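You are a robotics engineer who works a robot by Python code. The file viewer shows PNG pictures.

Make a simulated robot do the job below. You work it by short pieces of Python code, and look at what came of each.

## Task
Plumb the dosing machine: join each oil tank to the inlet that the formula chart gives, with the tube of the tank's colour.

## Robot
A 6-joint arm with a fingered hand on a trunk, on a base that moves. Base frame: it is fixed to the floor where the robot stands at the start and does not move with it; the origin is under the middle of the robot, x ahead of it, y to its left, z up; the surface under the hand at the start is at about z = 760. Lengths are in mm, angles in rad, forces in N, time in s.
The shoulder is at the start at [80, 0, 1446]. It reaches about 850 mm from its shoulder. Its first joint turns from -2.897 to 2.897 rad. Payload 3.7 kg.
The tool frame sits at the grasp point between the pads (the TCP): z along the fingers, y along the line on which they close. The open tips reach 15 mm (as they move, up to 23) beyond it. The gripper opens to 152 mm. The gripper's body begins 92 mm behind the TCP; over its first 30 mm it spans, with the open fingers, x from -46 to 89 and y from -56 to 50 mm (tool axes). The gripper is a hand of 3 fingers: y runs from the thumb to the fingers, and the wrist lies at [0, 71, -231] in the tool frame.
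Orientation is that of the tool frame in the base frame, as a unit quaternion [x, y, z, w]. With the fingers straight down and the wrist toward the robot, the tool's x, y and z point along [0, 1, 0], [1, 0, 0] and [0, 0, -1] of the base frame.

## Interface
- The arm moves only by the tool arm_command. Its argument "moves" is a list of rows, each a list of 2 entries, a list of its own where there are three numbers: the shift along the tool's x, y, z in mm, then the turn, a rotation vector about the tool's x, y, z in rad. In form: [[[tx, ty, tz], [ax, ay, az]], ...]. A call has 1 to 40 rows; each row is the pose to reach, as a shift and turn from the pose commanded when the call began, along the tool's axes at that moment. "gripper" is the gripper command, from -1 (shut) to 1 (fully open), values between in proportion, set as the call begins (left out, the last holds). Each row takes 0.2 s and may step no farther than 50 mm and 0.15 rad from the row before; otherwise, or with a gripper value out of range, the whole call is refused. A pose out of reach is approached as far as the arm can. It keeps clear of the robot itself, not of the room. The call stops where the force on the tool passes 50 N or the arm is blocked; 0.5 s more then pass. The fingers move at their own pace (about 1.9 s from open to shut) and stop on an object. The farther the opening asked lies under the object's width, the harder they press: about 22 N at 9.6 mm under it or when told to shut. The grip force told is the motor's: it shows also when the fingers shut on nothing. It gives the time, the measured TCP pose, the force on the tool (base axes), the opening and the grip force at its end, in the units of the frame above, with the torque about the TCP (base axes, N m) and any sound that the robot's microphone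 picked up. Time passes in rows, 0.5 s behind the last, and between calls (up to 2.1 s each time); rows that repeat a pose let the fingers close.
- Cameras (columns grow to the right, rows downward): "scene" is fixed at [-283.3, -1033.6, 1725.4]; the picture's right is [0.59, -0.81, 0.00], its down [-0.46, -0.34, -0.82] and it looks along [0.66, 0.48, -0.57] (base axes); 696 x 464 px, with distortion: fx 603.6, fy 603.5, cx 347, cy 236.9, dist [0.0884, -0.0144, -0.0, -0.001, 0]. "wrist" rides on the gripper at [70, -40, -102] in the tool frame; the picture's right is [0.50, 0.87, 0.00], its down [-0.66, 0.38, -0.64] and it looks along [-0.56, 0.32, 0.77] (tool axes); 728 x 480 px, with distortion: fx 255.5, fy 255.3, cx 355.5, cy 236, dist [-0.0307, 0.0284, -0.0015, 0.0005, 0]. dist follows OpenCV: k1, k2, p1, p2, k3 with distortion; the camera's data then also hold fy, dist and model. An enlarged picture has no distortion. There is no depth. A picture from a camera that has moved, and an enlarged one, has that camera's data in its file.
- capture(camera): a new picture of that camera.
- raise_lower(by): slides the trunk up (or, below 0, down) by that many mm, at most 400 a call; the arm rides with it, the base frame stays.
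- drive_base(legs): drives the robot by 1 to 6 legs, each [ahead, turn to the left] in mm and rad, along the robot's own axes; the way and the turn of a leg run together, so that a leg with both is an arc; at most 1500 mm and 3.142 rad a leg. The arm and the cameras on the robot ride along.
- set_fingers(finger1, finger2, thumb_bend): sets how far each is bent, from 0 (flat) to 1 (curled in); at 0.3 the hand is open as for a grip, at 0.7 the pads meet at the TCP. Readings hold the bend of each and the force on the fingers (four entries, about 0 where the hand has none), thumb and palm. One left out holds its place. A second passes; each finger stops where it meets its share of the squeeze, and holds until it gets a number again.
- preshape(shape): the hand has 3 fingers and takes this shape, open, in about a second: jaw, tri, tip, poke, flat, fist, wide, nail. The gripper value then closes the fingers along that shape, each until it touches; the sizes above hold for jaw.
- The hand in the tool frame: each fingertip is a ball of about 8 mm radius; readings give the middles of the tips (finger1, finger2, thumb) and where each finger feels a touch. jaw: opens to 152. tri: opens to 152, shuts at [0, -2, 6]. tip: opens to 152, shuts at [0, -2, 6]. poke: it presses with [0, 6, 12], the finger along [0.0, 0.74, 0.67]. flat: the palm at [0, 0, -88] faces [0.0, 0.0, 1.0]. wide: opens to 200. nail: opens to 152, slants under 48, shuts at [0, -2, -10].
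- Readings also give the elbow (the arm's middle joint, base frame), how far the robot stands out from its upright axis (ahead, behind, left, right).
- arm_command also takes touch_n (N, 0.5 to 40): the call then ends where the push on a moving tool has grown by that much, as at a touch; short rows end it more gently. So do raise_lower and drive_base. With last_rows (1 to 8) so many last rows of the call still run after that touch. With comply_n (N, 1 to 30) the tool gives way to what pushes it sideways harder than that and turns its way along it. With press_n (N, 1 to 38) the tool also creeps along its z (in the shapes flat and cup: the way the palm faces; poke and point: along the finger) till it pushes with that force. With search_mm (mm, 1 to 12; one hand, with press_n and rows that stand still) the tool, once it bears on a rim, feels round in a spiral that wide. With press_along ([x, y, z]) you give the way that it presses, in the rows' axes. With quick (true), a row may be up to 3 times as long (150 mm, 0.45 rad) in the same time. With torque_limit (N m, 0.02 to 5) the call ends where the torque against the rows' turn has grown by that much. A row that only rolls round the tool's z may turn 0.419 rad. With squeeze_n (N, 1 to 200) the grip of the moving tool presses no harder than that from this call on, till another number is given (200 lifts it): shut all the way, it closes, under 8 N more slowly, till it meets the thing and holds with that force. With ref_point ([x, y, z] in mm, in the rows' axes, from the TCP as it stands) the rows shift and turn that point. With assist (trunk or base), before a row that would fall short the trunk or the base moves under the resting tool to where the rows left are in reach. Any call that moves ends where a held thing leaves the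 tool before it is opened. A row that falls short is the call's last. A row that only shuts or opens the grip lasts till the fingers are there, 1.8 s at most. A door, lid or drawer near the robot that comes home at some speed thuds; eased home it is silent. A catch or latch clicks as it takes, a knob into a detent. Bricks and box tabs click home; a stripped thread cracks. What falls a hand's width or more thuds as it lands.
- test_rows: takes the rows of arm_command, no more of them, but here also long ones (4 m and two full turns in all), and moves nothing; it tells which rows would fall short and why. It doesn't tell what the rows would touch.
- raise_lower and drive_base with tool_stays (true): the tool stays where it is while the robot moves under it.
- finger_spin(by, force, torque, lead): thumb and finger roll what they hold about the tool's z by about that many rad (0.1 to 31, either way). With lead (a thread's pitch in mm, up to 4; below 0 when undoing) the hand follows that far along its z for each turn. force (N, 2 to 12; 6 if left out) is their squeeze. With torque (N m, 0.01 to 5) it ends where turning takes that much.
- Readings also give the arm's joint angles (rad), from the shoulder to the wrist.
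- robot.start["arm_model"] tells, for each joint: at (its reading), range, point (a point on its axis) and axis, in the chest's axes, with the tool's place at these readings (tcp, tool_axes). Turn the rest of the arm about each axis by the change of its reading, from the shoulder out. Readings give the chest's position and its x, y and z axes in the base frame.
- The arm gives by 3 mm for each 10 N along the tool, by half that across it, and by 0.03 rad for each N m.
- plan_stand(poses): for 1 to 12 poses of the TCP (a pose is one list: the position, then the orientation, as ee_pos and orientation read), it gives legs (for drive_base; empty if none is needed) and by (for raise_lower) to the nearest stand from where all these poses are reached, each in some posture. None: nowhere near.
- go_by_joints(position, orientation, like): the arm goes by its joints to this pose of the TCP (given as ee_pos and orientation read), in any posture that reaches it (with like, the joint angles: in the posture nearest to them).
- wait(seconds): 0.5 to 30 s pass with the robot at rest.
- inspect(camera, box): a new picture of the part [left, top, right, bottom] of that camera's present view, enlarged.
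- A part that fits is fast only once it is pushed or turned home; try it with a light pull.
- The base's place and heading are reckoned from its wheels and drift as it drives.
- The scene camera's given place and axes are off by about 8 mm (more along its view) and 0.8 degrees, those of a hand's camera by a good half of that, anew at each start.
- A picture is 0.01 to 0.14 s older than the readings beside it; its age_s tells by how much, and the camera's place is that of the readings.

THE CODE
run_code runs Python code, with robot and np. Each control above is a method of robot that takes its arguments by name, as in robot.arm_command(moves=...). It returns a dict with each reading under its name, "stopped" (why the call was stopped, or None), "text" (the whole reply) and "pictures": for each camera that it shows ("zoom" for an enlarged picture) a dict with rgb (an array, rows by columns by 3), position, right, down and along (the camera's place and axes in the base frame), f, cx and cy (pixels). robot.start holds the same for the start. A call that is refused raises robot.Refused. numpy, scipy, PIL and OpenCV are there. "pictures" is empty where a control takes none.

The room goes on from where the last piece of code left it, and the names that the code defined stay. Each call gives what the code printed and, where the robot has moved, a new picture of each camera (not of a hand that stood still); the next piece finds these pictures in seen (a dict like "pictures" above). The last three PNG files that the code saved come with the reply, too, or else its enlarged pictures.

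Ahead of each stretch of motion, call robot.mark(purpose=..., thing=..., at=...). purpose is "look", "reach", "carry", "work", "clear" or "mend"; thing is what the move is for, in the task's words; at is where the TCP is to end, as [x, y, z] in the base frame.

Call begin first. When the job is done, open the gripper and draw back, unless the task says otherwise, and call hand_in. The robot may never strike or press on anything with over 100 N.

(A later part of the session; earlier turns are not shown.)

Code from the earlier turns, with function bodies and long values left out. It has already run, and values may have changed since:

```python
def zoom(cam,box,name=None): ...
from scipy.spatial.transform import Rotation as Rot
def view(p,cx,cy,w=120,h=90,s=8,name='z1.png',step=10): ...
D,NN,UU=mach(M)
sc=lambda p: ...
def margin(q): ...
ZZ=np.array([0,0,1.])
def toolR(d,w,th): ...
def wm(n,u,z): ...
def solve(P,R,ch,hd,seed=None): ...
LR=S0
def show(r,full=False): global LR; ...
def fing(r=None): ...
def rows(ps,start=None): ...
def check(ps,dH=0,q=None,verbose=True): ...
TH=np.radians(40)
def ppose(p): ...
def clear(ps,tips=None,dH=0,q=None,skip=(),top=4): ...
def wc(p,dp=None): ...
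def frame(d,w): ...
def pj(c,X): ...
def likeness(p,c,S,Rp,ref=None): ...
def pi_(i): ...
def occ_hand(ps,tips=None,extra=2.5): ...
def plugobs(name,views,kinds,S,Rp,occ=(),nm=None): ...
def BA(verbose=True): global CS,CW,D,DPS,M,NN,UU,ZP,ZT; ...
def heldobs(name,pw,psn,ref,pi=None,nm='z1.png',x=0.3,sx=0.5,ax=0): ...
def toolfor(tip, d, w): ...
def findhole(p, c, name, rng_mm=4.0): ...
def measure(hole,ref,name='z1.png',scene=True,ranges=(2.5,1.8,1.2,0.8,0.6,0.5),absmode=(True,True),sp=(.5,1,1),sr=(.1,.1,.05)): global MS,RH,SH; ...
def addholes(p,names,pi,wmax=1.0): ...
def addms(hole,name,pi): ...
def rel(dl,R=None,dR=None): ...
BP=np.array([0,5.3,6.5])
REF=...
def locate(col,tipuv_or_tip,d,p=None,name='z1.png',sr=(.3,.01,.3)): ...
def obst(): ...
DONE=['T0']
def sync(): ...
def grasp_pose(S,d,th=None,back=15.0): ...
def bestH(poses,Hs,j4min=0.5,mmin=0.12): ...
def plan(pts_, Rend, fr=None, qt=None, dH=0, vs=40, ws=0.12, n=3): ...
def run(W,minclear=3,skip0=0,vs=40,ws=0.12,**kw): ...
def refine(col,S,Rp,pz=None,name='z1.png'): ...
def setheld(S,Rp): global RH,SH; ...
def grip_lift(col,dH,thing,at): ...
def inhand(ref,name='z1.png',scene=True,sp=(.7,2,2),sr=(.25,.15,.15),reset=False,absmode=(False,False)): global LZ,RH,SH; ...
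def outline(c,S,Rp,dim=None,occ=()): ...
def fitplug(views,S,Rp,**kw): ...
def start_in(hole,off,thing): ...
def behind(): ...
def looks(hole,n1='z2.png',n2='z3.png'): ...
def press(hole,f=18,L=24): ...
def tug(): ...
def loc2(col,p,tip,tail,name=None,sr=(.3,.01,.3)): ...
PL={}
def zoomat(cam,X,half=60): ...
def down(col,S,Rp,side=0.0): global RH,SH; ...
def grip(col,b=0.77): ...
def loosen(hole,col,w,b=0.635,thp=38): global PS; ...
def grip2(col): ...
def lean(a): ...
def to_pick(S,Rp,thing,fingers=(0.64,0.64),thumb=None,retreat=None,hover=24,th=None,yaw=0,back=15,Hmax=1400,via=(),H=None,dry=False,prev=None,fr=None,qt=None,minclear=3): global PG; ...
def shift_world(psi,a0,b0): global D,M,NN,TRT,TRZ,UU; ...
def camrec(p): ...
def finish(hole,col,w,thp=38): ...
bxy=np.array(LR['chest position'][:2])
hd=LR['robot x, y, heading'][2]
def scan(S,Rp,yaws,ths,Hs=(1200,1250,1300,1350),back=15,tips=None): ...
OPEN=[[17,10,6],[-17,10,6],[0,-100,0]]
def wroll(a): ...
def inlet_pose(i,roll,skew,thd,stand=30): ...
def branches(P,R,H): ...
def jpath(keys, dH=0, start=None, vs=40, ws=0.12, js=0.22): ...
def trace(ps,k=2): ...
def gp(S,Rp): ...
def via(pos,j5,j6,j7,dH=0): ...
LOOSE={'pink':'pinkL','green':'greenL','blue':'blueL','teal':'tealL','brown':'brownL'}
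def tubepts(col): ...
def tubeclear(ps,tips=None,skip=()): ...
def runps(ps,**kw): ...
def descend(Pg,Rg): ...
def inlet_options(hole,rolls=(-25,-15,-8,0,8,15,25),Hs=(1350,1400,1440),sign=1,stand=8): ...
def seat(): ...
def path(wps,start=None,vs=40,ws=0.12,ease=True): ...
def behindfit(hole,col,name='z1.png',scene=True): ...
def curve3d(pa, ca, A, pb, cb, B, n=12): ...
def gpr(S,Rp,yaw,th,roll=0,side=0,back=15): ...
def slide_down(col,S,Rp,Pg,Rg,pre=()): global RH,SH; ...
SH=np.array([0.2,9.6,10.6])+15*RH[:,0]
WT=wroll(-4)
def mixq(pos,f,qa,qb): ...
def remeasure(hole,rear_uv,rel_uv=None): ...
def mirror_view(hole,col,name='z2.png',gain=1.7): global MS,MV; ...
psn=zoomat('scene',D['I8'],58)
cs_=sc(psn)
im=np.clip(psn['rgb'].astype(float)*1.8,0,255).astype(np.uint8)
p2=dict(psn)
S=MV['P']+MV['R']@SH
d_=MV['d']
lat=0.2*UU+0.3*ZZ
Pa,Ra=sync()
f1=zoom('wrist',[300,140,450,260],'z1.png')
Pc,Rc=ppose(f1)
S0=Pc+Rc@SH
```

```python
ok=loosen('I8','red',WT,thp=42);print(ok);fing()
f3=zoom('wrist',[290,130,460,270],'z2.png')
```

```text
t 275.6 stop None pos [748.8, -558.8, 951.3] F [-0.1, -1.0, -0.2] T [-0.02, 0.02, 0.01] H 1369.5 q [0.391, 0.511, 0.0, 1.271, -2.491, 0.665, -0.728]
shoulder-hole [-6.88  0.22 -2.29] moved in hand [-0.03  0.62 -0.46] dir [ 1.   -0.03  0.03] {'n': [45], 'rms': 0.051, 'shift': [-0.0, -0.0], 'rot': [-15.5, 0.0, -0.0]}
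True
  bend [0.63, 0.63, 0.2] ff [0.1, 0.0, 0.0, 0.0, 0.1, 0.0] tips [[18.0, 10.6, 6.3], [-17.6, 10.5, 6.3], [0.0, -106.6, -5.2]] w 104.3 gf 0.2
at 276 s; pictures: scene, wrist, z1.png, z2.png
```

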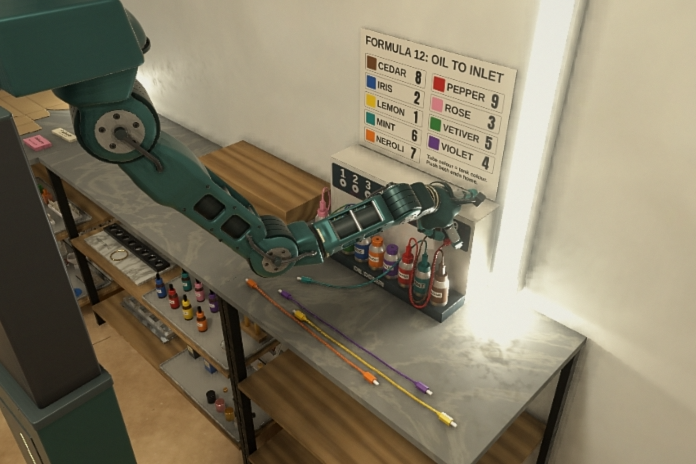

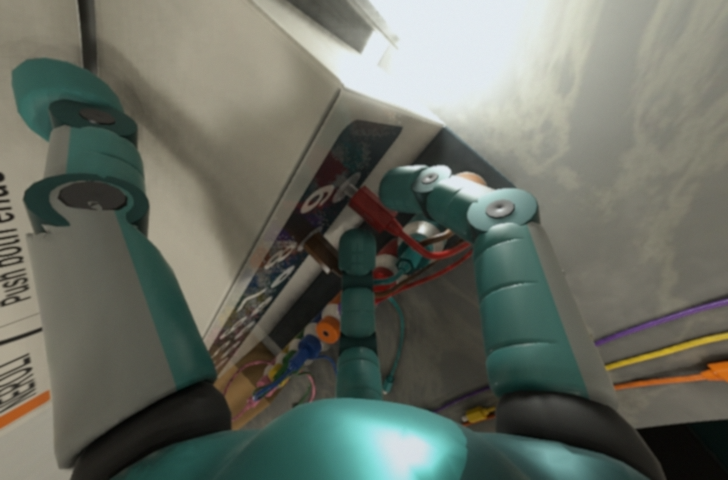

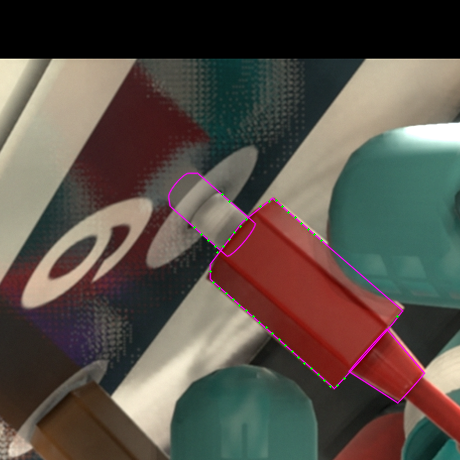

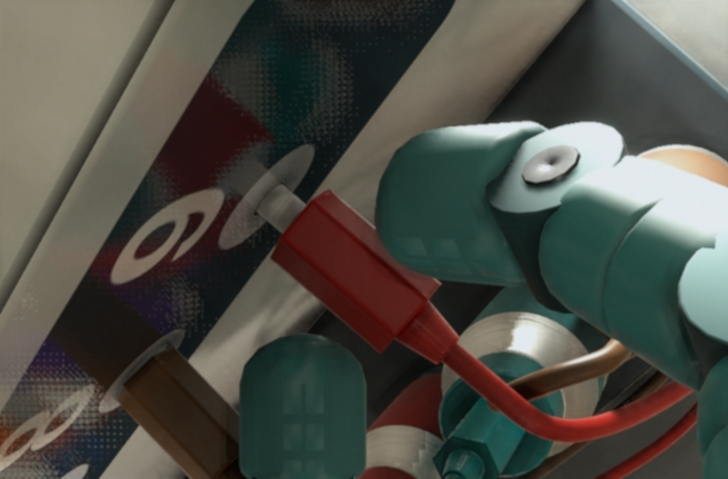

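```python
PS['Pn']=PS['Pn']+1.0*NN-0.5*ZZ
ps=path([(PS['Pn'],PS['Rn'])],start=(PS['P'],PS['R']),vs=12,ws=0.08,ease=False);ok,q=check(ps);clear(ps);assert ok
behind();S,Rp=behindfit('I8','red');looks('I8');
```

```text
rows 3 ok True margin 0.36 maxstep 0.13 min|j6| 0.48 elbow z 1062 end [ 0.42  0.36  0.    1.35 -2.19  0.48 -1.03]
  clear [('f25', 'plugI7', np.float64(3.6), 0), ('f24', 'plugI7', np.float64(4.5), 0), ('th6', 'mach', np.float64(9.4), 0), ('th5', 'mach', np.float64(10.3), 0)]
t 276.6 stop None pos [729.7, -555.7, 940.6] F [0.7, 0.8, 1.8] T [0.04, -0.02, 0.02] H 1369.5 q [0.415, 0.354, 0.0, 1.358, -2.178, 0.482, -1.031]
t 277.5 stop None pos [729.3, -556.4, 941.0] F [0.2, -0.4, 0.2] T [0.02, 0.04, 0.03] H 1369.5 q [0.415, 0.354, 0.0, 1.356, -2.178, 0.483, -1.033]
  > touch: [[6.2, -1.9, 9.5], [-6.2, -2.2, 9.0], -]
  bend [0.72, 0.72, 0.2] ff [0.8, 4.5, 0.1, 0.0, 0.1, 0.0] tips [[7.6, 3.9, 0.3], [-7.1, 3.9, 0.5], [0.0, -106.6, -5.2]] w 96.0 gf 2.3
shoulder-hole [-5.46 -1.23 -1.31] dir [ 1.   -0.    0.03] {'n': [59, 41], 'rms': 0.077, 'shift': [0.0, -0.0, -0.95, 0.44], 'rot': [-1.4, -2.0, 0.0]}
tip rel. rear face centre (n,u,z) [-12.35   7.74   5.16]
tip rel. rear face centre (n,u,z) [-12.25  -6.92   4.01]
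at 278 s; pictures: scene, wrist, z1.png, z2.png, z3.png
```

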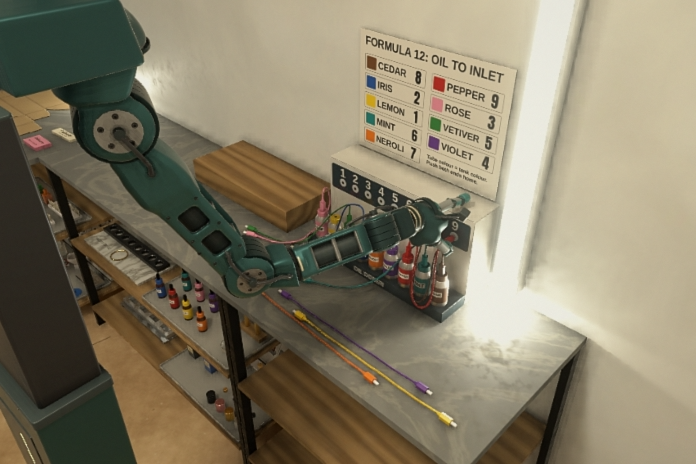

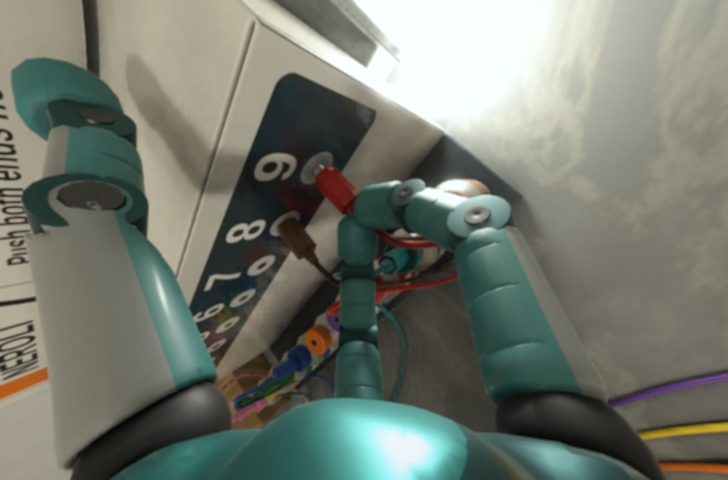

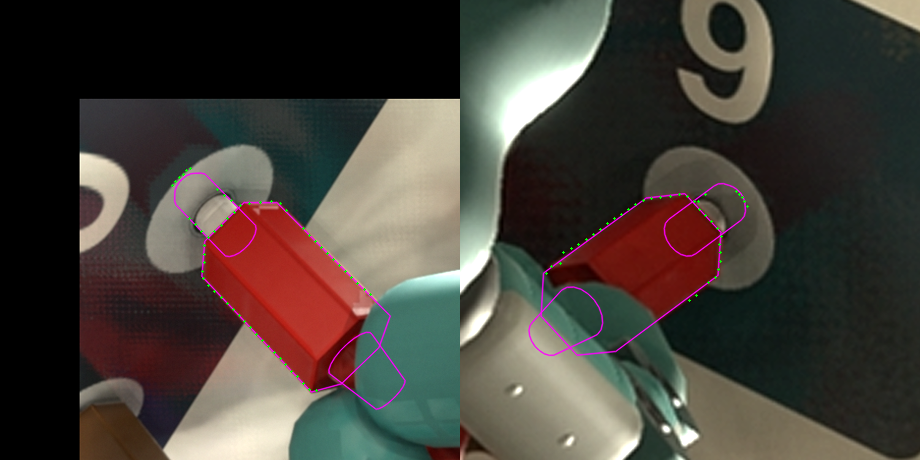

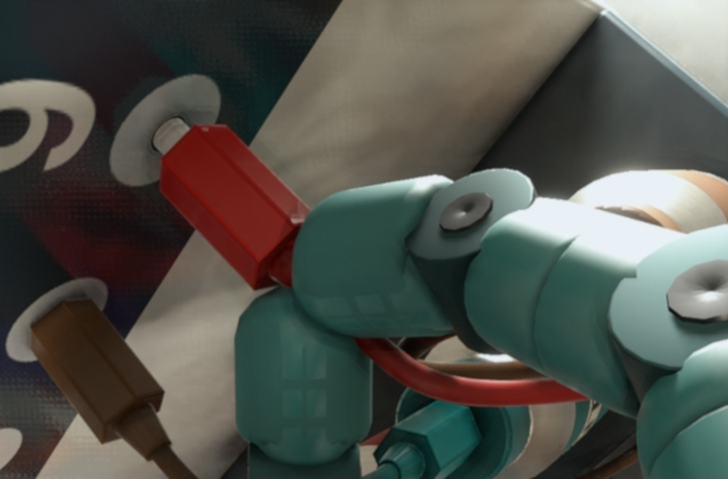

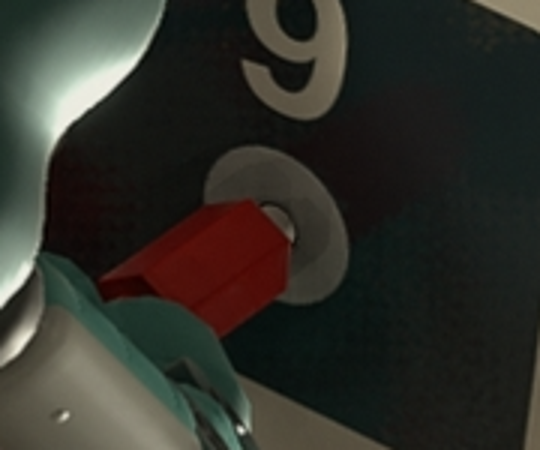

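```python
if press('I8'):
    fing();tug();DONE.append('I8');LOOSE.pop('red',None)
looks('I8');print(DONE)
```

```text
t 279.8 stop stopped in row 9: the force on the tool changed by as much as was asked; the commanded pose now lies on the row's line, as far along as the tool got pos [736.4, -557.8, 937.4] F [-6.6, 2.1, -0.1] T [0.0, 0.04, -0.01] H 1371.1 q [0.407, 0.386, 0.0, 1.3, -2.173, 0.464, -1.047]
  > touch: [[6.1, -1.7, 8.9], [-6.2, -0.4, 8.9], -]
  > heard: snap
went 6.7
  bend [0.72, 0.72, 0.31] ff [6.1, 5.0, 0.0, 0.1, 0.0, 0.0] tips [[5.7, 4.2, -0.2], [-7.1, 3.9, 0.5], [-0.6, -106.3, -5.0]] w 94.5 gf 5.8
t 280.9 stop stopped in row 3: the held thing left the tool; the commanded pose is now the measured one pos [733.3, -558.0, 939.4] F [3.4, 0.2, 0.1] T [0.0, -0.04, 0.0] H 1369.4 q [0.41, 0.374, 0.0, 1.321, -2.173, 0.471, -1.044]
['T0', 'T2', 'T3', 'T7', 'T8', 'I7', 'T6', 'I8']
at 281 s; pictures: scene, wrist, z2.png, z3.png
```

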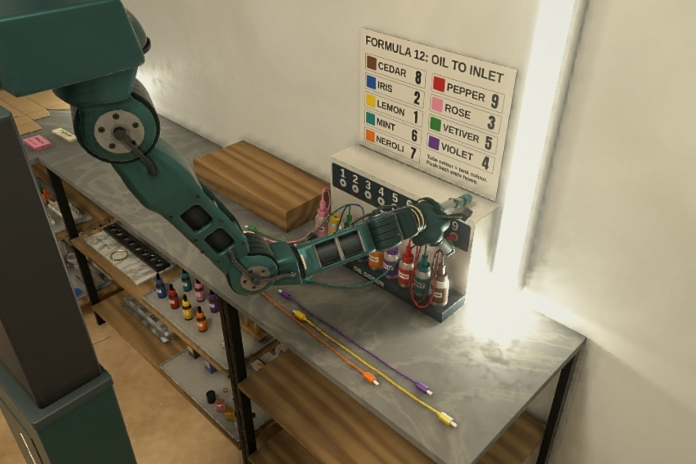

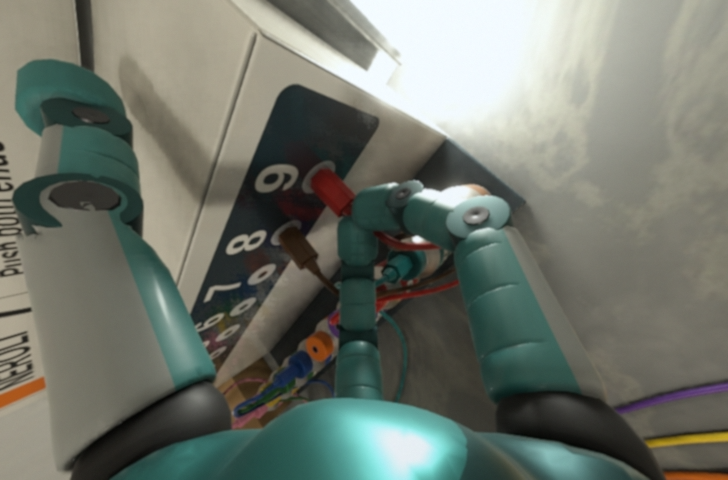

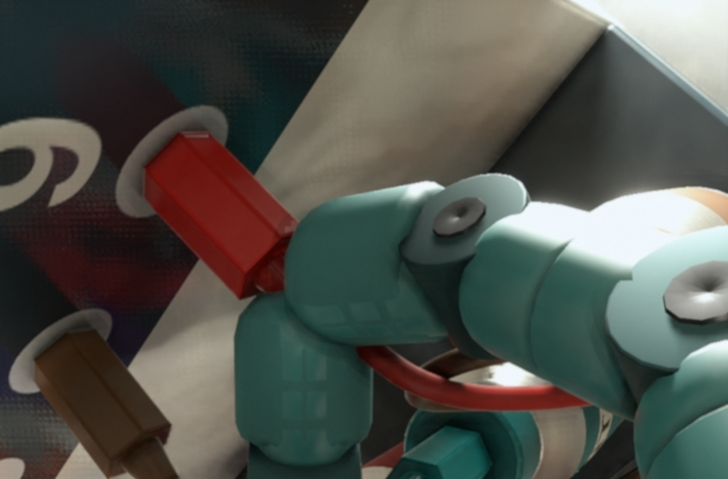

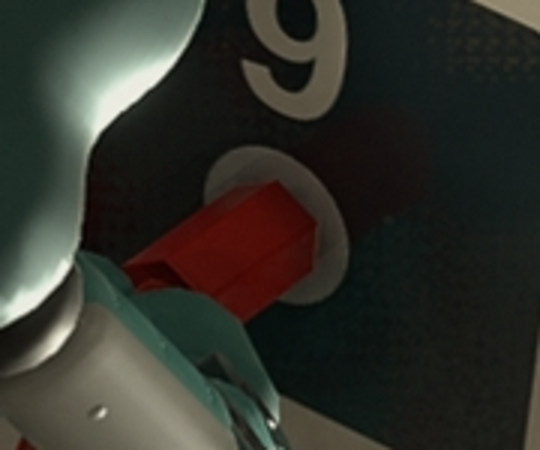

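```python
pz0=zoom('scene',[340,340,480,434],'z2.png')
S,Rp,_=PL['violetR'];Sv,Rv,pzv=locate('violet',S+12*Rp[:,0],Rp[:,0],name='z1.png');PL['violetR']=(Sv,Rv,pzv)
scan(Sv,Rv,(0,8),(38,42),Hs=(1200,1250,1280,1300,1320),tips=OPEN)
```

```text
violet S [ 475.67 -671.35  766.89] m [-212.75  328.5   766.89] dir n,u 0.004 1.0 {'n': [89], 'rms': 0.04, 'shift': [-0.0, -0.0], 'rot': [0.1, -0.1, 0.1]}
0 38 ['1200 m0.66 j4 1.6', '1250 m0.72 j4 1.5', '1280 m0.74 j4 1.3', '1300 m0.76 j4 1.2', '1320 m0.77 j4 1.1']  clear [('body', 'bench', np.float64(62.9), 0), ('th6', 'bench', np.float64(73.9), 0)]
0 42 ['1200 m0.67 j4 1.6', '1250 m0.71 j4 1.4', '1280 m0.73 j4 1.3', '1300 m0.74 j4 1.2', '1320 m0.74 j4 1.1']  clear [('body', 'bench', np.float64(57.6), 0), ('th6', 'bench', np.float64(79.3), 0)]
8 38 ['1200 m0.81 j4 1.7', '1250 m0.87 j4 1.6', '1280 m0.90 j4 1.4', '1300 m0.92 j4 1.3', '1320 m0.93 j4 1.2']  clear [('body', 'bench', np.float64(62.9), 0), ('th6', 'bench', np.float64(73.9), 0)]
8 42 ['1200 m0.83 j4 1.7', '1250 m0.87 j4 1.5', '1280 m0.89 j4 1.4', '1300 m0.90 j4 1.3', '1320 m0.90 j4 1.2']  clear [('body', 'bench', np.float64(57.6), 0), ('th6', 'bench', np.float64(79.3), 0)]
at 281 s; pictures: z2.png, z1.png
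```

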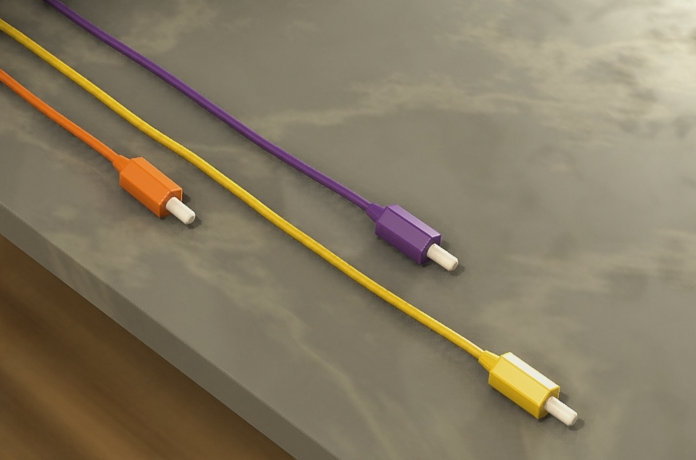

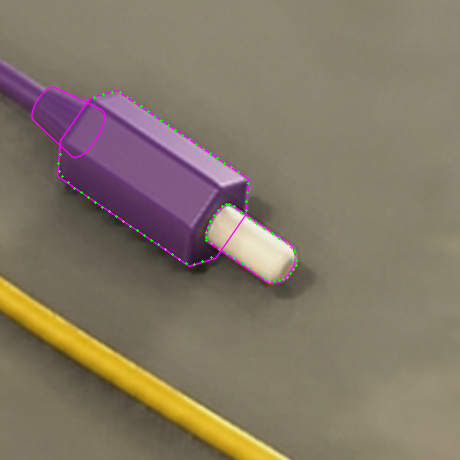

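```python
P,R=sync();Hc=LR['chest position'][2];qs_=np.array(LR['joint angles'])
Pg,Rg,dg=gpr(Sv,Rv,0,40,0,0,15);qg=solve(Pg,Rg,np.r_[bxy,Hc],hd);print(qg,margin(qg))
RH=frame([0,-np.cos(TH),np.sin(TH)],[0,-np.sin(TH),-np.cos(TH)]);SH=np.array([0.2,9.6,11.6])+15*RH[:,0]
for a_ in (-15,0):
    Pt,Rt=toolfor(D['T5']+[0,0,8],-ZZ,lean(a_));q=solve(Pt-[0,0,20],Rt,np.r_[bxy,Hc],hd);print(a_,q,end='');clear([(Pt,Rt),(Pt-[0,0,20],Rt)],q=q)
keys=[(P-14*NN+[0,0,26],R,qs_),mixq(wm(-90,235,950),0.42,qs_,qg),(Pg+[0,0,60],Rg,qg),(Pg+[0,0,24],Rg,qg)]
ps,qs=jpath(keys,js=0.18);trace(ps,1);clear(ps[1:],tips=OPEN[:2]+[[0,-107,-5]],top=5);print(robot.test_rows(moves=rows(ps))['text'])
```

```text
[ 0.31  0.36  0.    0.74 -1.55 -1.23 -1.13] 0.7006170198136443
-15 [ 0.03  0.39  0.    1.4  -0.04 -1.62  0.24]  clear [('f16', 'caps', np.float64(8.9), 1), ('f26', 'caps', np.float64(10.0), 1), ('f15', 'caps', np.float64(14.0), 1), ('f25', 'caps', np.float64(15.2), 1)]
0 [ 0.12  0.38  0.    1.41  0.02 -1.62 -0.1 ]  clear [('f16', 'caps', np.float64(8.9), 1), ('f24', 'plugT6', np.float64(9.2), 1), ('f26', 'caps', np.float64(10.0), 1), ('f23', 'plugT6', np.float64(12.1), 1)]
jpath rows 19 margin 0.44 end [ 0.3   0.29  0.    0.95 -1.49 -1.24 -1.28]
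[[20, 179, 192], [-3, 174, 201], [-19, 176, 197], [-34, 183, 194], [-50, 195, 191], [-67, 209, 189], [-83, 225, 188], [-94, 244, 192], [-105, 263, 194], [-118, 280, 191], [-131, 295, 183], [-146, 307, 171], [-161, 315, 157], [-176, 319, 140], [-191, 319, 122], [-205, 317, 102], [-213, 315, 77], [-213, 315, 54], [-212, 315, 44], [-212, 315, 44]]
  clear [('f16', 'bench', np.float64(25.5), 17), ('f26', 'bench', np.float64(25.5), 17), ('f15', 'bench', np.float64(26.1), 17), ('f25', 'bench', np.float64(26.1), 17), ('f26', 'plugI8', np.float64(27.7), 0)]
every row is in reach
fingertips at the last pose, as now bent (base frame): [[473.0, -654.0, 802.0], [484.0, -655.0, 801.0], [466.0, -734.0, 876.0]]
at 281 s; pictures: scene, wrist
```

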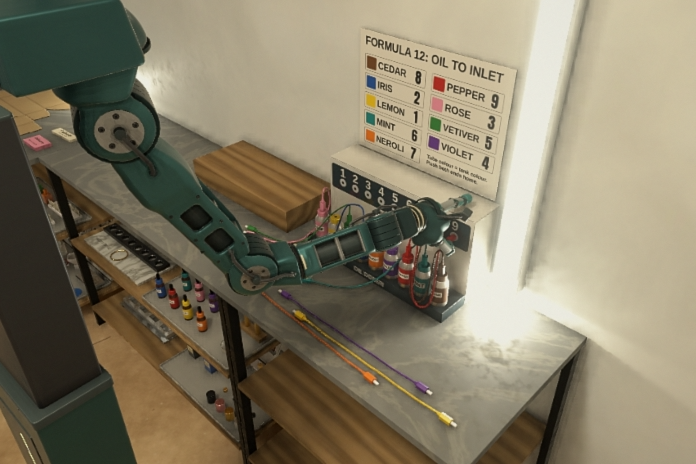

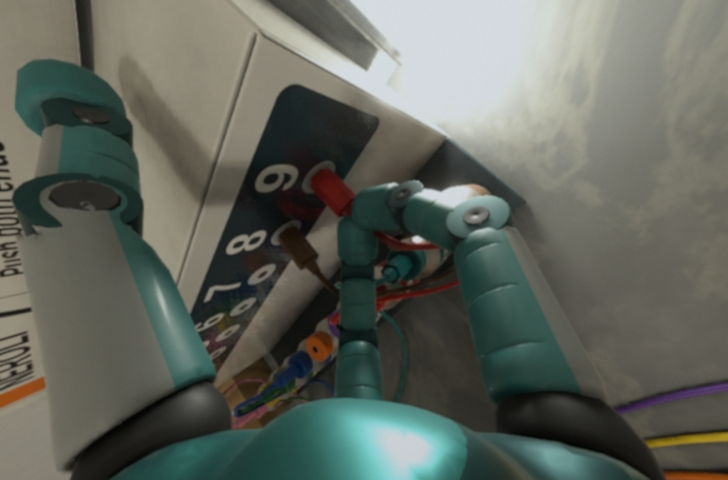

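```python
robot.mark(purpose='clear',thing='red tube plug in inlet 9',at=(P-14*NN+[0,0,34]).tolist())
show(robot.set_fingers(finger1=0.64,finger2=0.64))
P,R=sync();qs_=np.array(LR['joint angles'])
keys=[(P-12*NN+[0,0,34],R,qs_),mixq(wm(-90,232,975),0.4,qs_,qg),(Pg+[0,0,65],Rg,qg),(Pg+[0,0,24],Rg,qg)]
ps,qs=jpath(keys,js=0.18);trace(ps,2);assert clear(ps[1:])>10
robot.mark(purpose='reach',thing='violet tube plug',at=Pg.tolist())
runps(ps);fing()
S2,R2=refine('violet',Sv,Rv,pzv)
```

```text
t 281.8 stop None pos [732.2, -557.3, 937.2] F [0.6, 0.0, 0.4] T [0.0, 0.01, 0.0] H 1369.4 q [0.412, 0.372, 0.0, 1.325, -2.175, 0.473, -1.04]
jpath rows 20 margin 0.40 end [ 0.3   0.29  0.    0.95 -1.49 -1.24 -1.28]
[[20, 177, 191], [-9, 175, 219], [-43, 189, 217], [-79, 217, 213], [-102, 255, 219], [-125, 289, 210], [-153, 313, 184], [-181, 321, 147], [-207, 317, 104], [-213, 315, 54], [-212, 315, 44]]
  clear [('f26', 'plugI8', np.float64(25.3), 0), ('f16', 'bench', np.float64(25.7), 18), ('f26', 'bench', np.float64(25.8), 18), ('f15', 'bench', np.float64(26.3), 18)]
t 286.4 stop None pos [478.7, -658.9, 805.8] F [-0.7, 1.0, 0.2] T [-0.05, 0.03, 0.02] H 1369.4 q [0.302, 0.311, 0.0, 0.918, -1.503, -1.241, -1.264]
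  bend [0.64, 0.64, 0.2] ff [0.0, 0.1, 0.1, 0.0, 0.1, 0.1] tips [[17.1, 9.8, 5.7], [-17.7, 10.0, 5.6], [-0.8, -107.2, -4.7]] w 103.3 gf 0.1
refined by [ 1.32  2.29 -0.04] {'n': [46], 'rms': 0.041, 'shift': [-0.0, -0.0], 'rot': [-0.2, 0.0, -0.2]}
at 286 s; pictures: scene, wrist, z1.png
```

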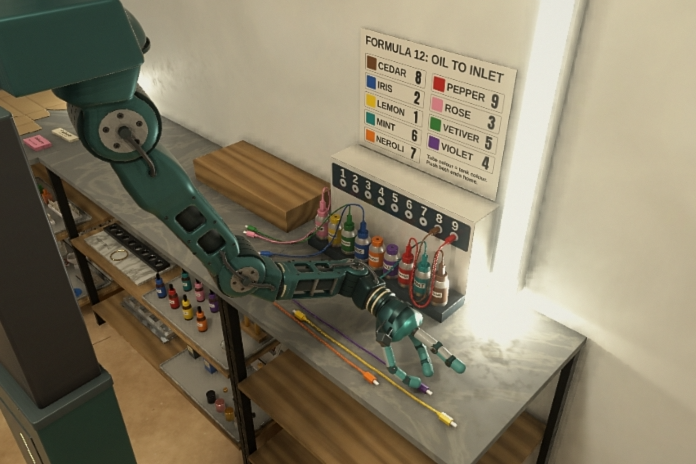

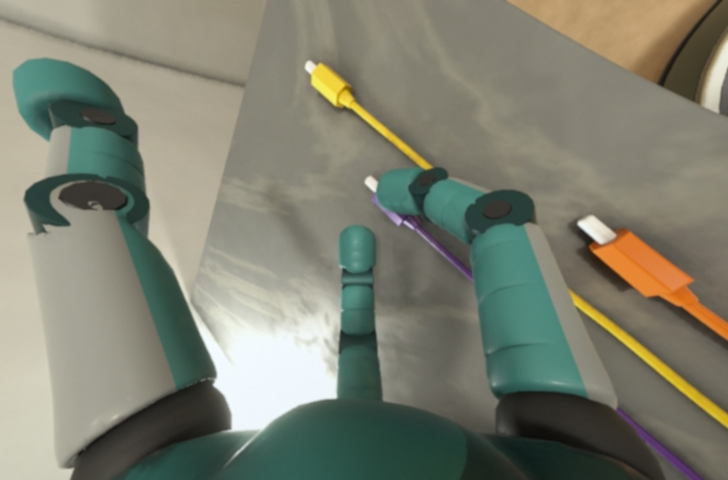

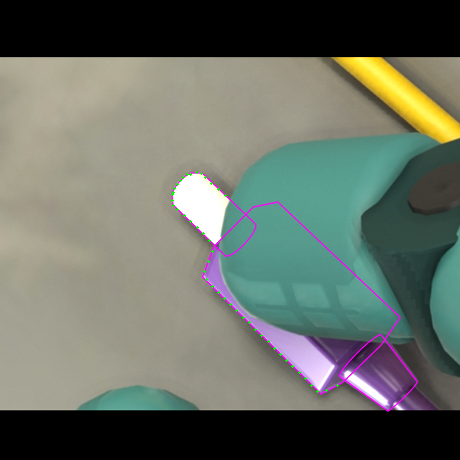

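```python
def pick(col,S,Rp,yaw,th,roll=0,side=0,back=15,pre=None,scene=True):
    global Pg,Rg,dg
    Pg,Rg,dg=gpr(S,Rp,yaw,th,roll,side,back)
    slide_down(col,S,Rp,Pg,Rg,pre=[Pg+[0,0,8]] if pre is None else [Pg+p for p in pre])
    mid=SH-15*RH[:,0]
    if abs(mid[0]+side)<3.5 and LR['ee_pos'][2]-Pg[2]<2.5:
        show(robot.set_fingers(finger1=0.695,finger2=0.695));fing()
        show(robot.set_fingers(finger1=0.8,finger2=0.8));fing()
        inhand(REF[col],name='z3.png',scene=scene);return seat()
pick('violet',S2,R2,0,40)
```

```text
rows 8 ok True margin 0.65 maxstep 0.06 min|j6| 1.24 elbow z 1057 end [ 0.3   0.38  0.    0.68 -1.55 -1.24 -1.09]
t 288.7 stop stopped in row 7: the force on the tool changed by as much as was asked; the commanded pose now lies on the row's line, as far along as the tool got pos [480.1, -657.0, 780.8] F [0.5, -0.7, 1.5] T [0.0, -0.05, 0.03] H 1370.5 q [0.298, 0.367, 0.0, 0.717, -1.55, -1.237, -1.11]
  > touch: [[13.6, 12.5, 15.3], [-13.9, 14.3, 15.3], -]
  z over plan 0.4 [0.9, 0.7, 0.0, 0.1, 0.1, 0.0]
between fingers: mid [-0.11 10.1  11.3 ] dir [-0.   -0.77  0.63] {'n': [60], 'rms': 0.046, 'shift': [0.0, 0.0], 'rot': [0.5, -0.7, 0.5]}
t 289.8 stop None pos [476.8, -655.0, 780.4] F [0.5, 0.5, 3.5] T [0.01, 0.03, 0.03] H 1370.5 q [0.297, 0.367, 0.0, 0.721, -1.548, -1.237, -1.114]
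  > touch: [[8.6, 9.6, 11.7], [-5.5, 9.1, 11.4], -]
  bend [0.65, 0.66, 0.2] ff [5.5, 4.7, 0.0, 0.0, 0.0, 0.1] tips [[13.6, 7.7, 7.9], [-12.3, 7.0, 9.6], [-0.8, -107.2, -4.7]] w 100.8 gf 4.7
t 290.7 stop None pos [476.4, -655.0, 780.0] F [0.4, 0.8, 3.0] T [0.0, 0.0, -0.01] H 1370.5 q [0.297, 0.367, 0.0, 0.721, -1.548, -1.237, -1.112]
  > touch: [[7.6, 8.3, 10.5], [-6.7, 9.0, 10.5], -]
  bend [0.66, 0.66, 0.2] ff [8.3, 8.6, 0.2, 0.0, 0.0, 0.1] tips [[11.4, 7.2, 8.0], [-10.6, 7.0, 7.9], [-0.8, -107.2, -4.7]] w 100.2 gf 8.4
inhand mid [ 0.44  8.84 13.69] tip [  1.65 -12.18  30.59] pitch 38.8 yaw 2.6 {'n': [46, 58], 'rms': 0.044, 'shift': [-0.0, 0.0, -0.19, -0.98], 'rot': [-1.4, -0.5, -2.9]}
pinch 17.2 behind the shoulder, 5.6 off the axis
at 291 s; pictures: scene, wrist, z2.png, z3.png
```

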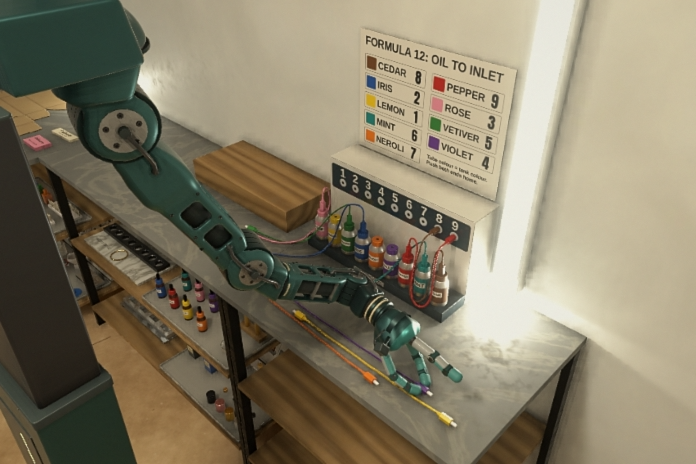

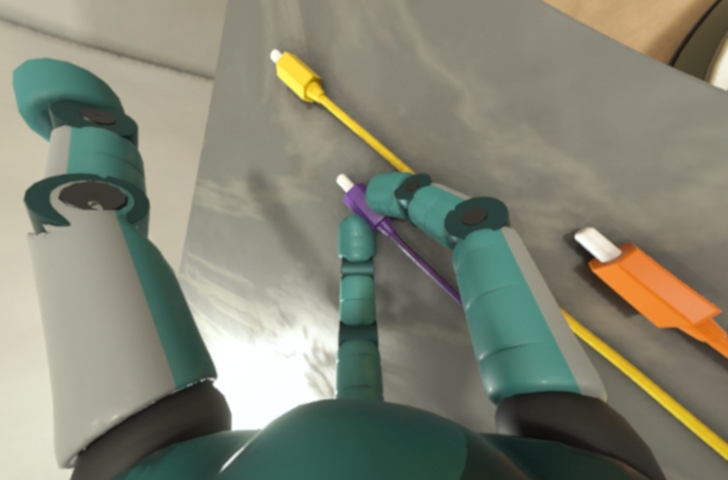

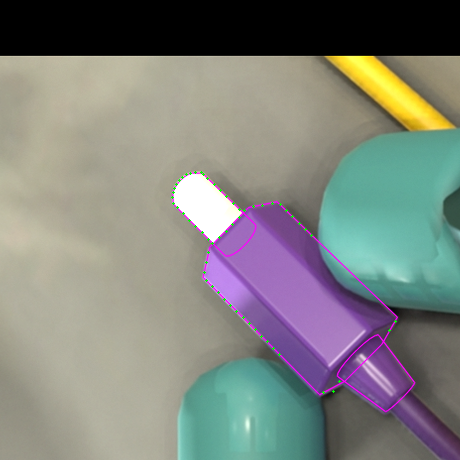

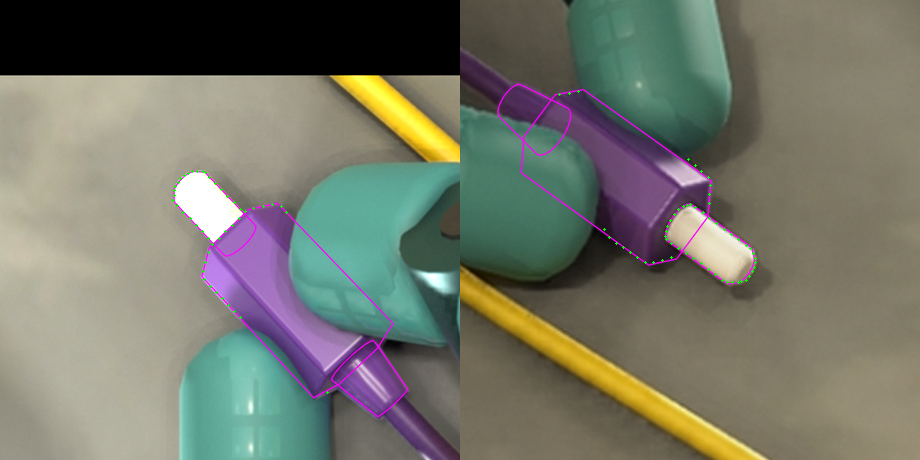

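```python
WT=lean(-12);Pt,Rt=toolfor(D['T5']+[0,0,8],-ZZ,WT);P,R=sync()
WP=[P+[0,0,40]-10*UU,wm(-170,215,915),wm(-95,85,930),Pt+25*WT+[0,0,18],Pt]
W=plan(WP,Rt,[0.03,0.35,0.8,0.98,1]);ps=path(W);ok,q=check(ps);c=clear(ps[2:]);trace(ps);tubeclear(ps,skip=['pink','green','blue'])
robot.mark(purpose='carry',thing='violet tube plug to the violet tank',at=Pt.tolist())
run(W,skip0=2);fing()
off=measure('T5',REF['violet'])
```

```text
rows 23 ok True margin 0.09 maxstep 0.25 min|j6| 1.26 elbow z 1040 end [ 0.02  0.39  0.    1.47 -0.08 -1.67  0.18]
  clear [('f25', 'plugT6', np.float64(18.3), 20), ('f24', 'plugT6', np.float64(20.2), 20), ('f26', 'plugT6', np.float64(23.4), 20), ('f16', 'caps', np.float64(28.4), 20)]
[[-212, 307, 45], [-207, 283, 98], [-195, 259, 128], [-181, 234, 147], [-167, 208, 156], [-153, 180, 162], [-138, 150, 166], [-120, 119, 169], [-98, 88, 170], [-71, 57, 169], [-32, 41, 161], [-16, 45, 149], [-16, 45, 149]]
  tubes [(22, 'teal', 'f24', 22)]
rows 23 ok True margin 0.09 maxstep 0.25 min|j6| 1.26 elbow z 1040 end [ 0.02  0.39  0.    1.47 -0.08 -1.67  0.18]
  clear [('f25', 'plugT6', np.float64(18.3), 20), ('f24', 'plugT6', np.float64(20.2), 20), ('f26', 'plugT6', np.float64(23.4), 20)]
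t 295.7 stop None pos [711.4, -421.7, 907.0] F [-1.1, -1.0, 0.8] T [0.02, 0.03, -0.02] H 1369.7 q [0.021, 0.389, 0.0, 1.463, -0.084, -1.674, 0.182]
  > touch: [[7.1, 9.5, 10.2], [-5.7, 9.6, 10.9], -]
  bend [0.66, 0.66, 0.2] ff [6.6, 6.8, 0.0, 0.1, 0.1, 0.0] tips [[11.4, 7.2, 8.0], [-10.6, 7.0, 7.9], [-0.8, -107.2, -4.7]] w 100.0 gf 6.7
inhand tip [  1.24 -12.41  30.48] pitch 36.8 yaw 1.5 {'n': [42, 35], 'rms': 0.084, 'shift': [0.0, -0.0, 1.19, 0.54], 'rot': [-0.4, -2.0, 1.1]} hole w 0.75 r 3.44 s 0.44 r 3.28
  hole-tip (n,u,z) wrist+pose [ 0.03 -2.47 -5.67]
  hole-tip (n,u,z) two views  [ 0.76 -1.71 -6.23] skew [0.1, 0.1] [0.1, 0.1]
  plug dir (n,u,z) [-0.04  0.01 -1.  ] pose [ 712.11 -422.99  907.59] [711.4, -421.7, 907.0]
at 296 s; pictures: scene, wrist, z1.png
```

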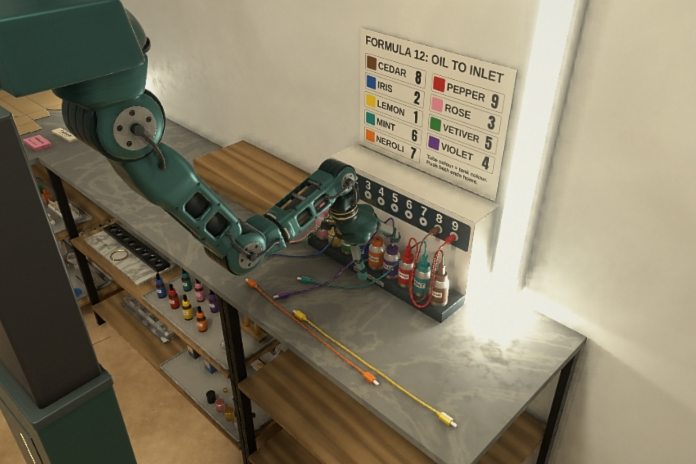

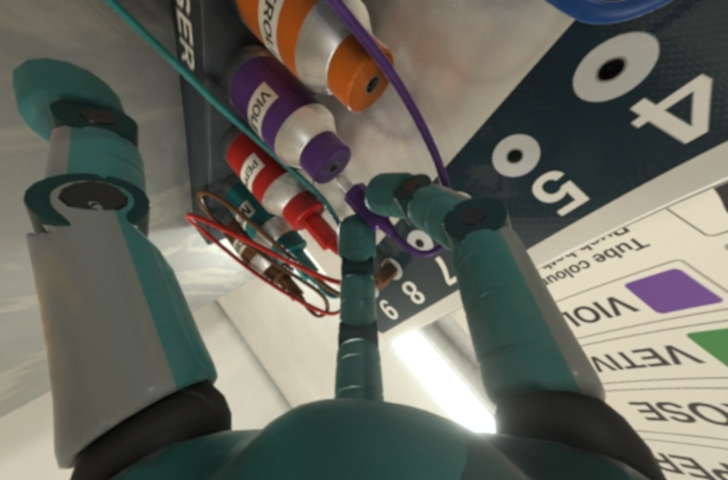

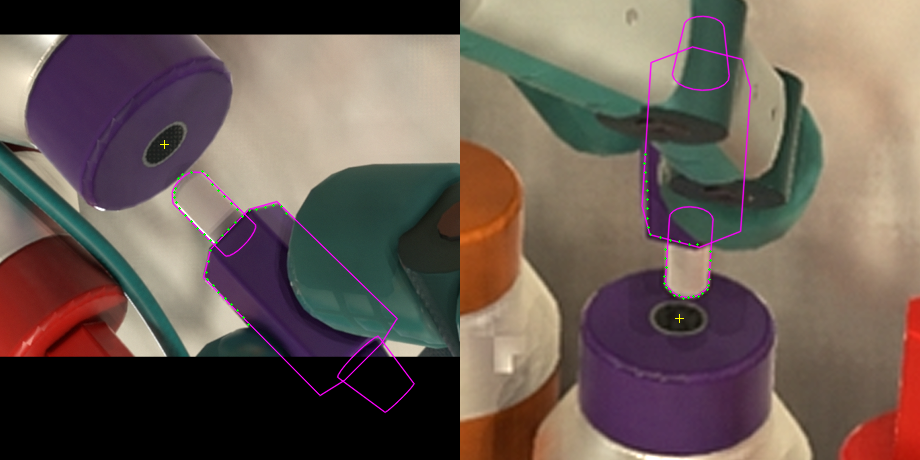

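```python
start_in('T5',off,'violet tube plug into the violet tank');
pz0=zoom('scene',[230,240,370,334],'z3.png')
```

```text
t 298.1 stop stopped in row 10: the force on the tool changed by as much as was asked; the commanded pose now lies on the row's line, as far along as the tool got pos [713.7, -420.6, 896.5] F [0.0, -0.1, 1.0] T [-0.03, 0.01, 0.0] H 1369.6 q [0.014, 0.386, 0.0, 1.426, -0.086, -1.627, 0.192]
  > touch: [[5.9, 8.9, 13.1], [-4.5, 8.5, 11.7], -]
  bend [0.68, 0.68, 0.2] ff [6.9, 6.8, 0.0, 0.1, 0.1, 0.0] tips [[10.0, 6.1, 7.1], [-9.9, 6.8, 8.3], [-0.8, -107.2, -4.7]] w 98.5 gf 7.1
moved 4.219531375293741 deep by the arm
at 298 s; pictures: scene, wrist, z1.png, z2.png, z3.png
```

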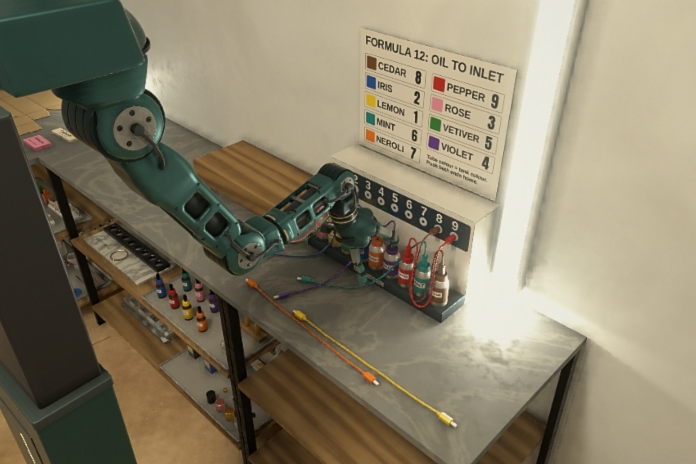

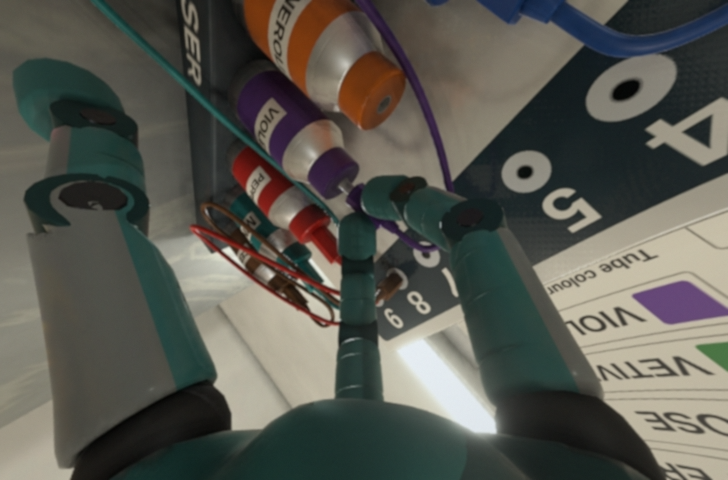

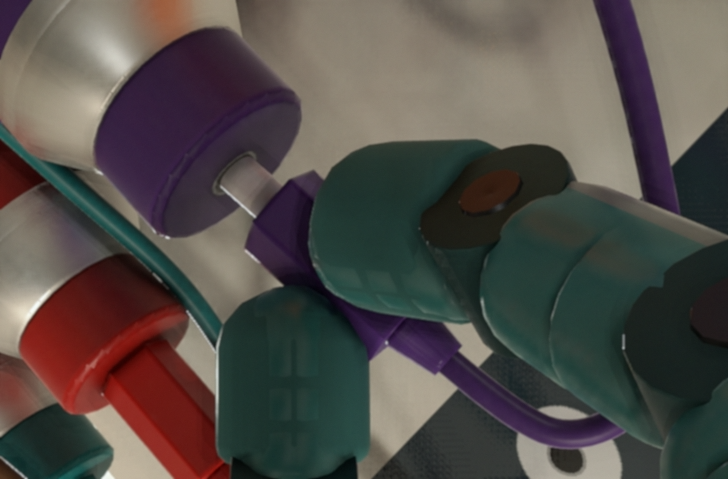

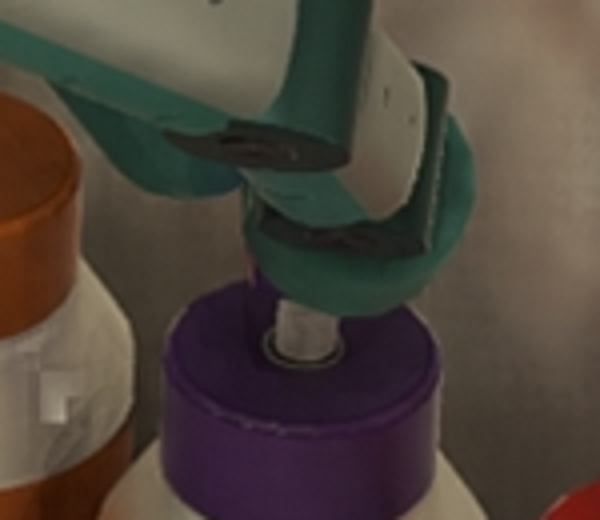

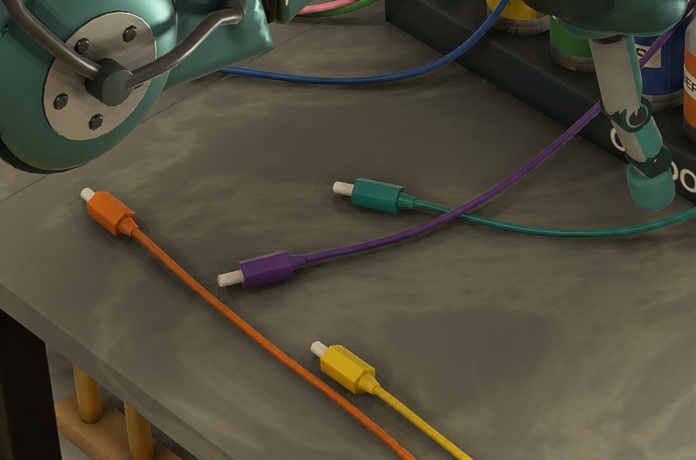

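```python
def depth(hole,col,scene=True):
    global SH,RH
    ax=-ZZ if hole[0]=='T' else NN
    f3=zoom('wrist',[300,140,450,260]);Pc,Rc=ppose(f3);cw_=wc(f3);views=[(f3,cw_)]
    if scene: e=zoomat('scene',D[hole],58);views.append((e,sc(e)))
    Sg=Pc+Rc@SH
    S,Rp,inf=fitplug(views,Sg,Rc@RH,sp=(.7,2,2),pframe=Rc,sr=(.3,.1,.1),occ=occ_hand((Pc,Rc),extra=0.5)+[(Sg+ax*15,9)],ref=REF[col],name='z1.png',shift=[.01,1.5][:len(views)],ranges=(3.5,3,2,1.5,1,.7,.6),absmode=[True,True][:len(views)])
    SH,RH=Rc.T@(S-Pc),Rc.T@Rp;m3=lambda v:np.array([v@NN,v@UU,v[2]])
    print('shoulder-hole',m3(S-D[hole]),'dir',m3(Rp[:,0]),pi_(inf));seat();return S,Rp
depth('T5','violet');
```

```text
shoulder-hole [ 2.78 -0.6   8.54] dir [-0.09  0.07 -0.99] {'n': [35, 18], 'rms': 0.083, 'shift': [0.0, -0.0, 0.78, 1.44], 'rot': [12.1, -2.3, 3.9]}
pinch 15.6 behind the shoulder, 7.9 off the axis
at 298 s; pictures: z1.png
```

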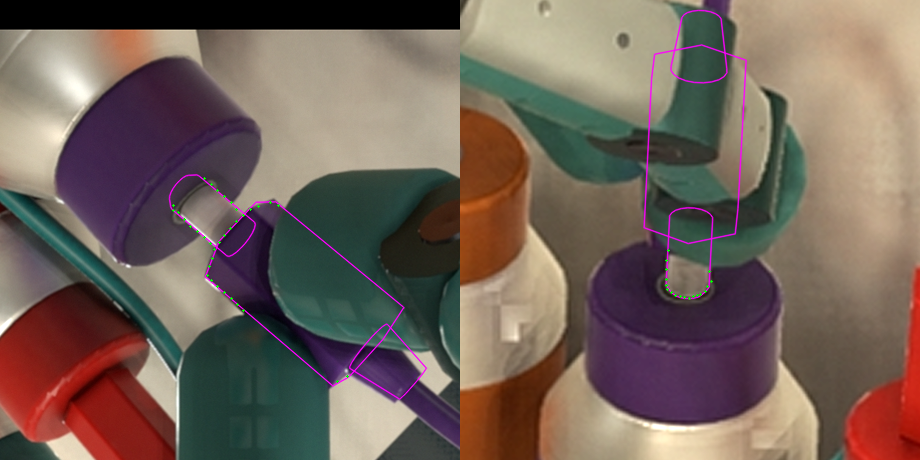

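```python
def upright(hole,push=(1,2.5,4,5.5,7),frac=0.8,f=4):
    ax=-ZZ if hole[0]=='T' else NN
    Pc,Rc=sync();S=Pc+Rc@SH;d_=Rc@RH[:,0];piv=S+10*d_;rv=np.cross(d_,ax)*frac
    ps=[]
    for k,s in enumerate(push):
        Q=Rot.from_rotvec(rv*min(1,(k+1)/2)).as_matrix();ps.append((piv+Q@(Pc-piv)+ax*s,Q@Rc))
    ok,q=check(ps);clear(ps);assert ok
    show(robot.arm_command(moves=rows(ps),touch_n=f));fing()
upright('T5',push=(0.3,1,2.5,4,5.5,7));depth('T5','violet');
```

```text
rows 6 ok True margin 0.42 maxstep 0.04 min|j6| 1.52 elbow z 1059 end [ 0.05  0.33  0.    1.45 -0.03 -1.52  0.18]
  clear [('f26', 'caps', np.float64(8.4), 5), ('f16', 'caps', np.float64(9.5), 5), ('f24', 'plugT6', np.float64(10.2), 5), ('f25', 'caps', np.float64(13.9), 5)]
t 299.8 stop stopped in row 6: the force on the tool changed by as much as was asked; the commanded pose now lies on the row's line, as far along as the tool got pos [711.0, -421.4, 893.2] F [-0.3, -0.9, 0.3] T [-0.06, 0.0, 0.03] H 1369.6 q [0.045, 0.33, 0.0, 1.468, -0.023, -1.536, 0.178]
  > touch: [[6.0, 8.6, 13.0], [-5.1, 8.2, 11.8], -]
  bend [0.68, 0.68, 0.2] ff [7.3, 6.6, 0.0, 0.0, 0.1, 0.1] tips [[10.0, 6.1, 7.1], [-9.9, 6.8, 8.3], [-0.8, -107.2, -4.7]] w 98.5 gf 6.9
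shoulder-hole [0.19 0.62 5.78] dir [-0.11 -0.04 -0.99] {'n': [39, 14], 'rms': 0.081, 'shift': [-0.0, 0.0, 1.18, -1.1], 'rot': [3.3, -6.2, -0.7]}
pinch 15.2 behind the shoulder, 8.5 off the axis
at 300 s; pictures: scene, wrist, z1.png
```

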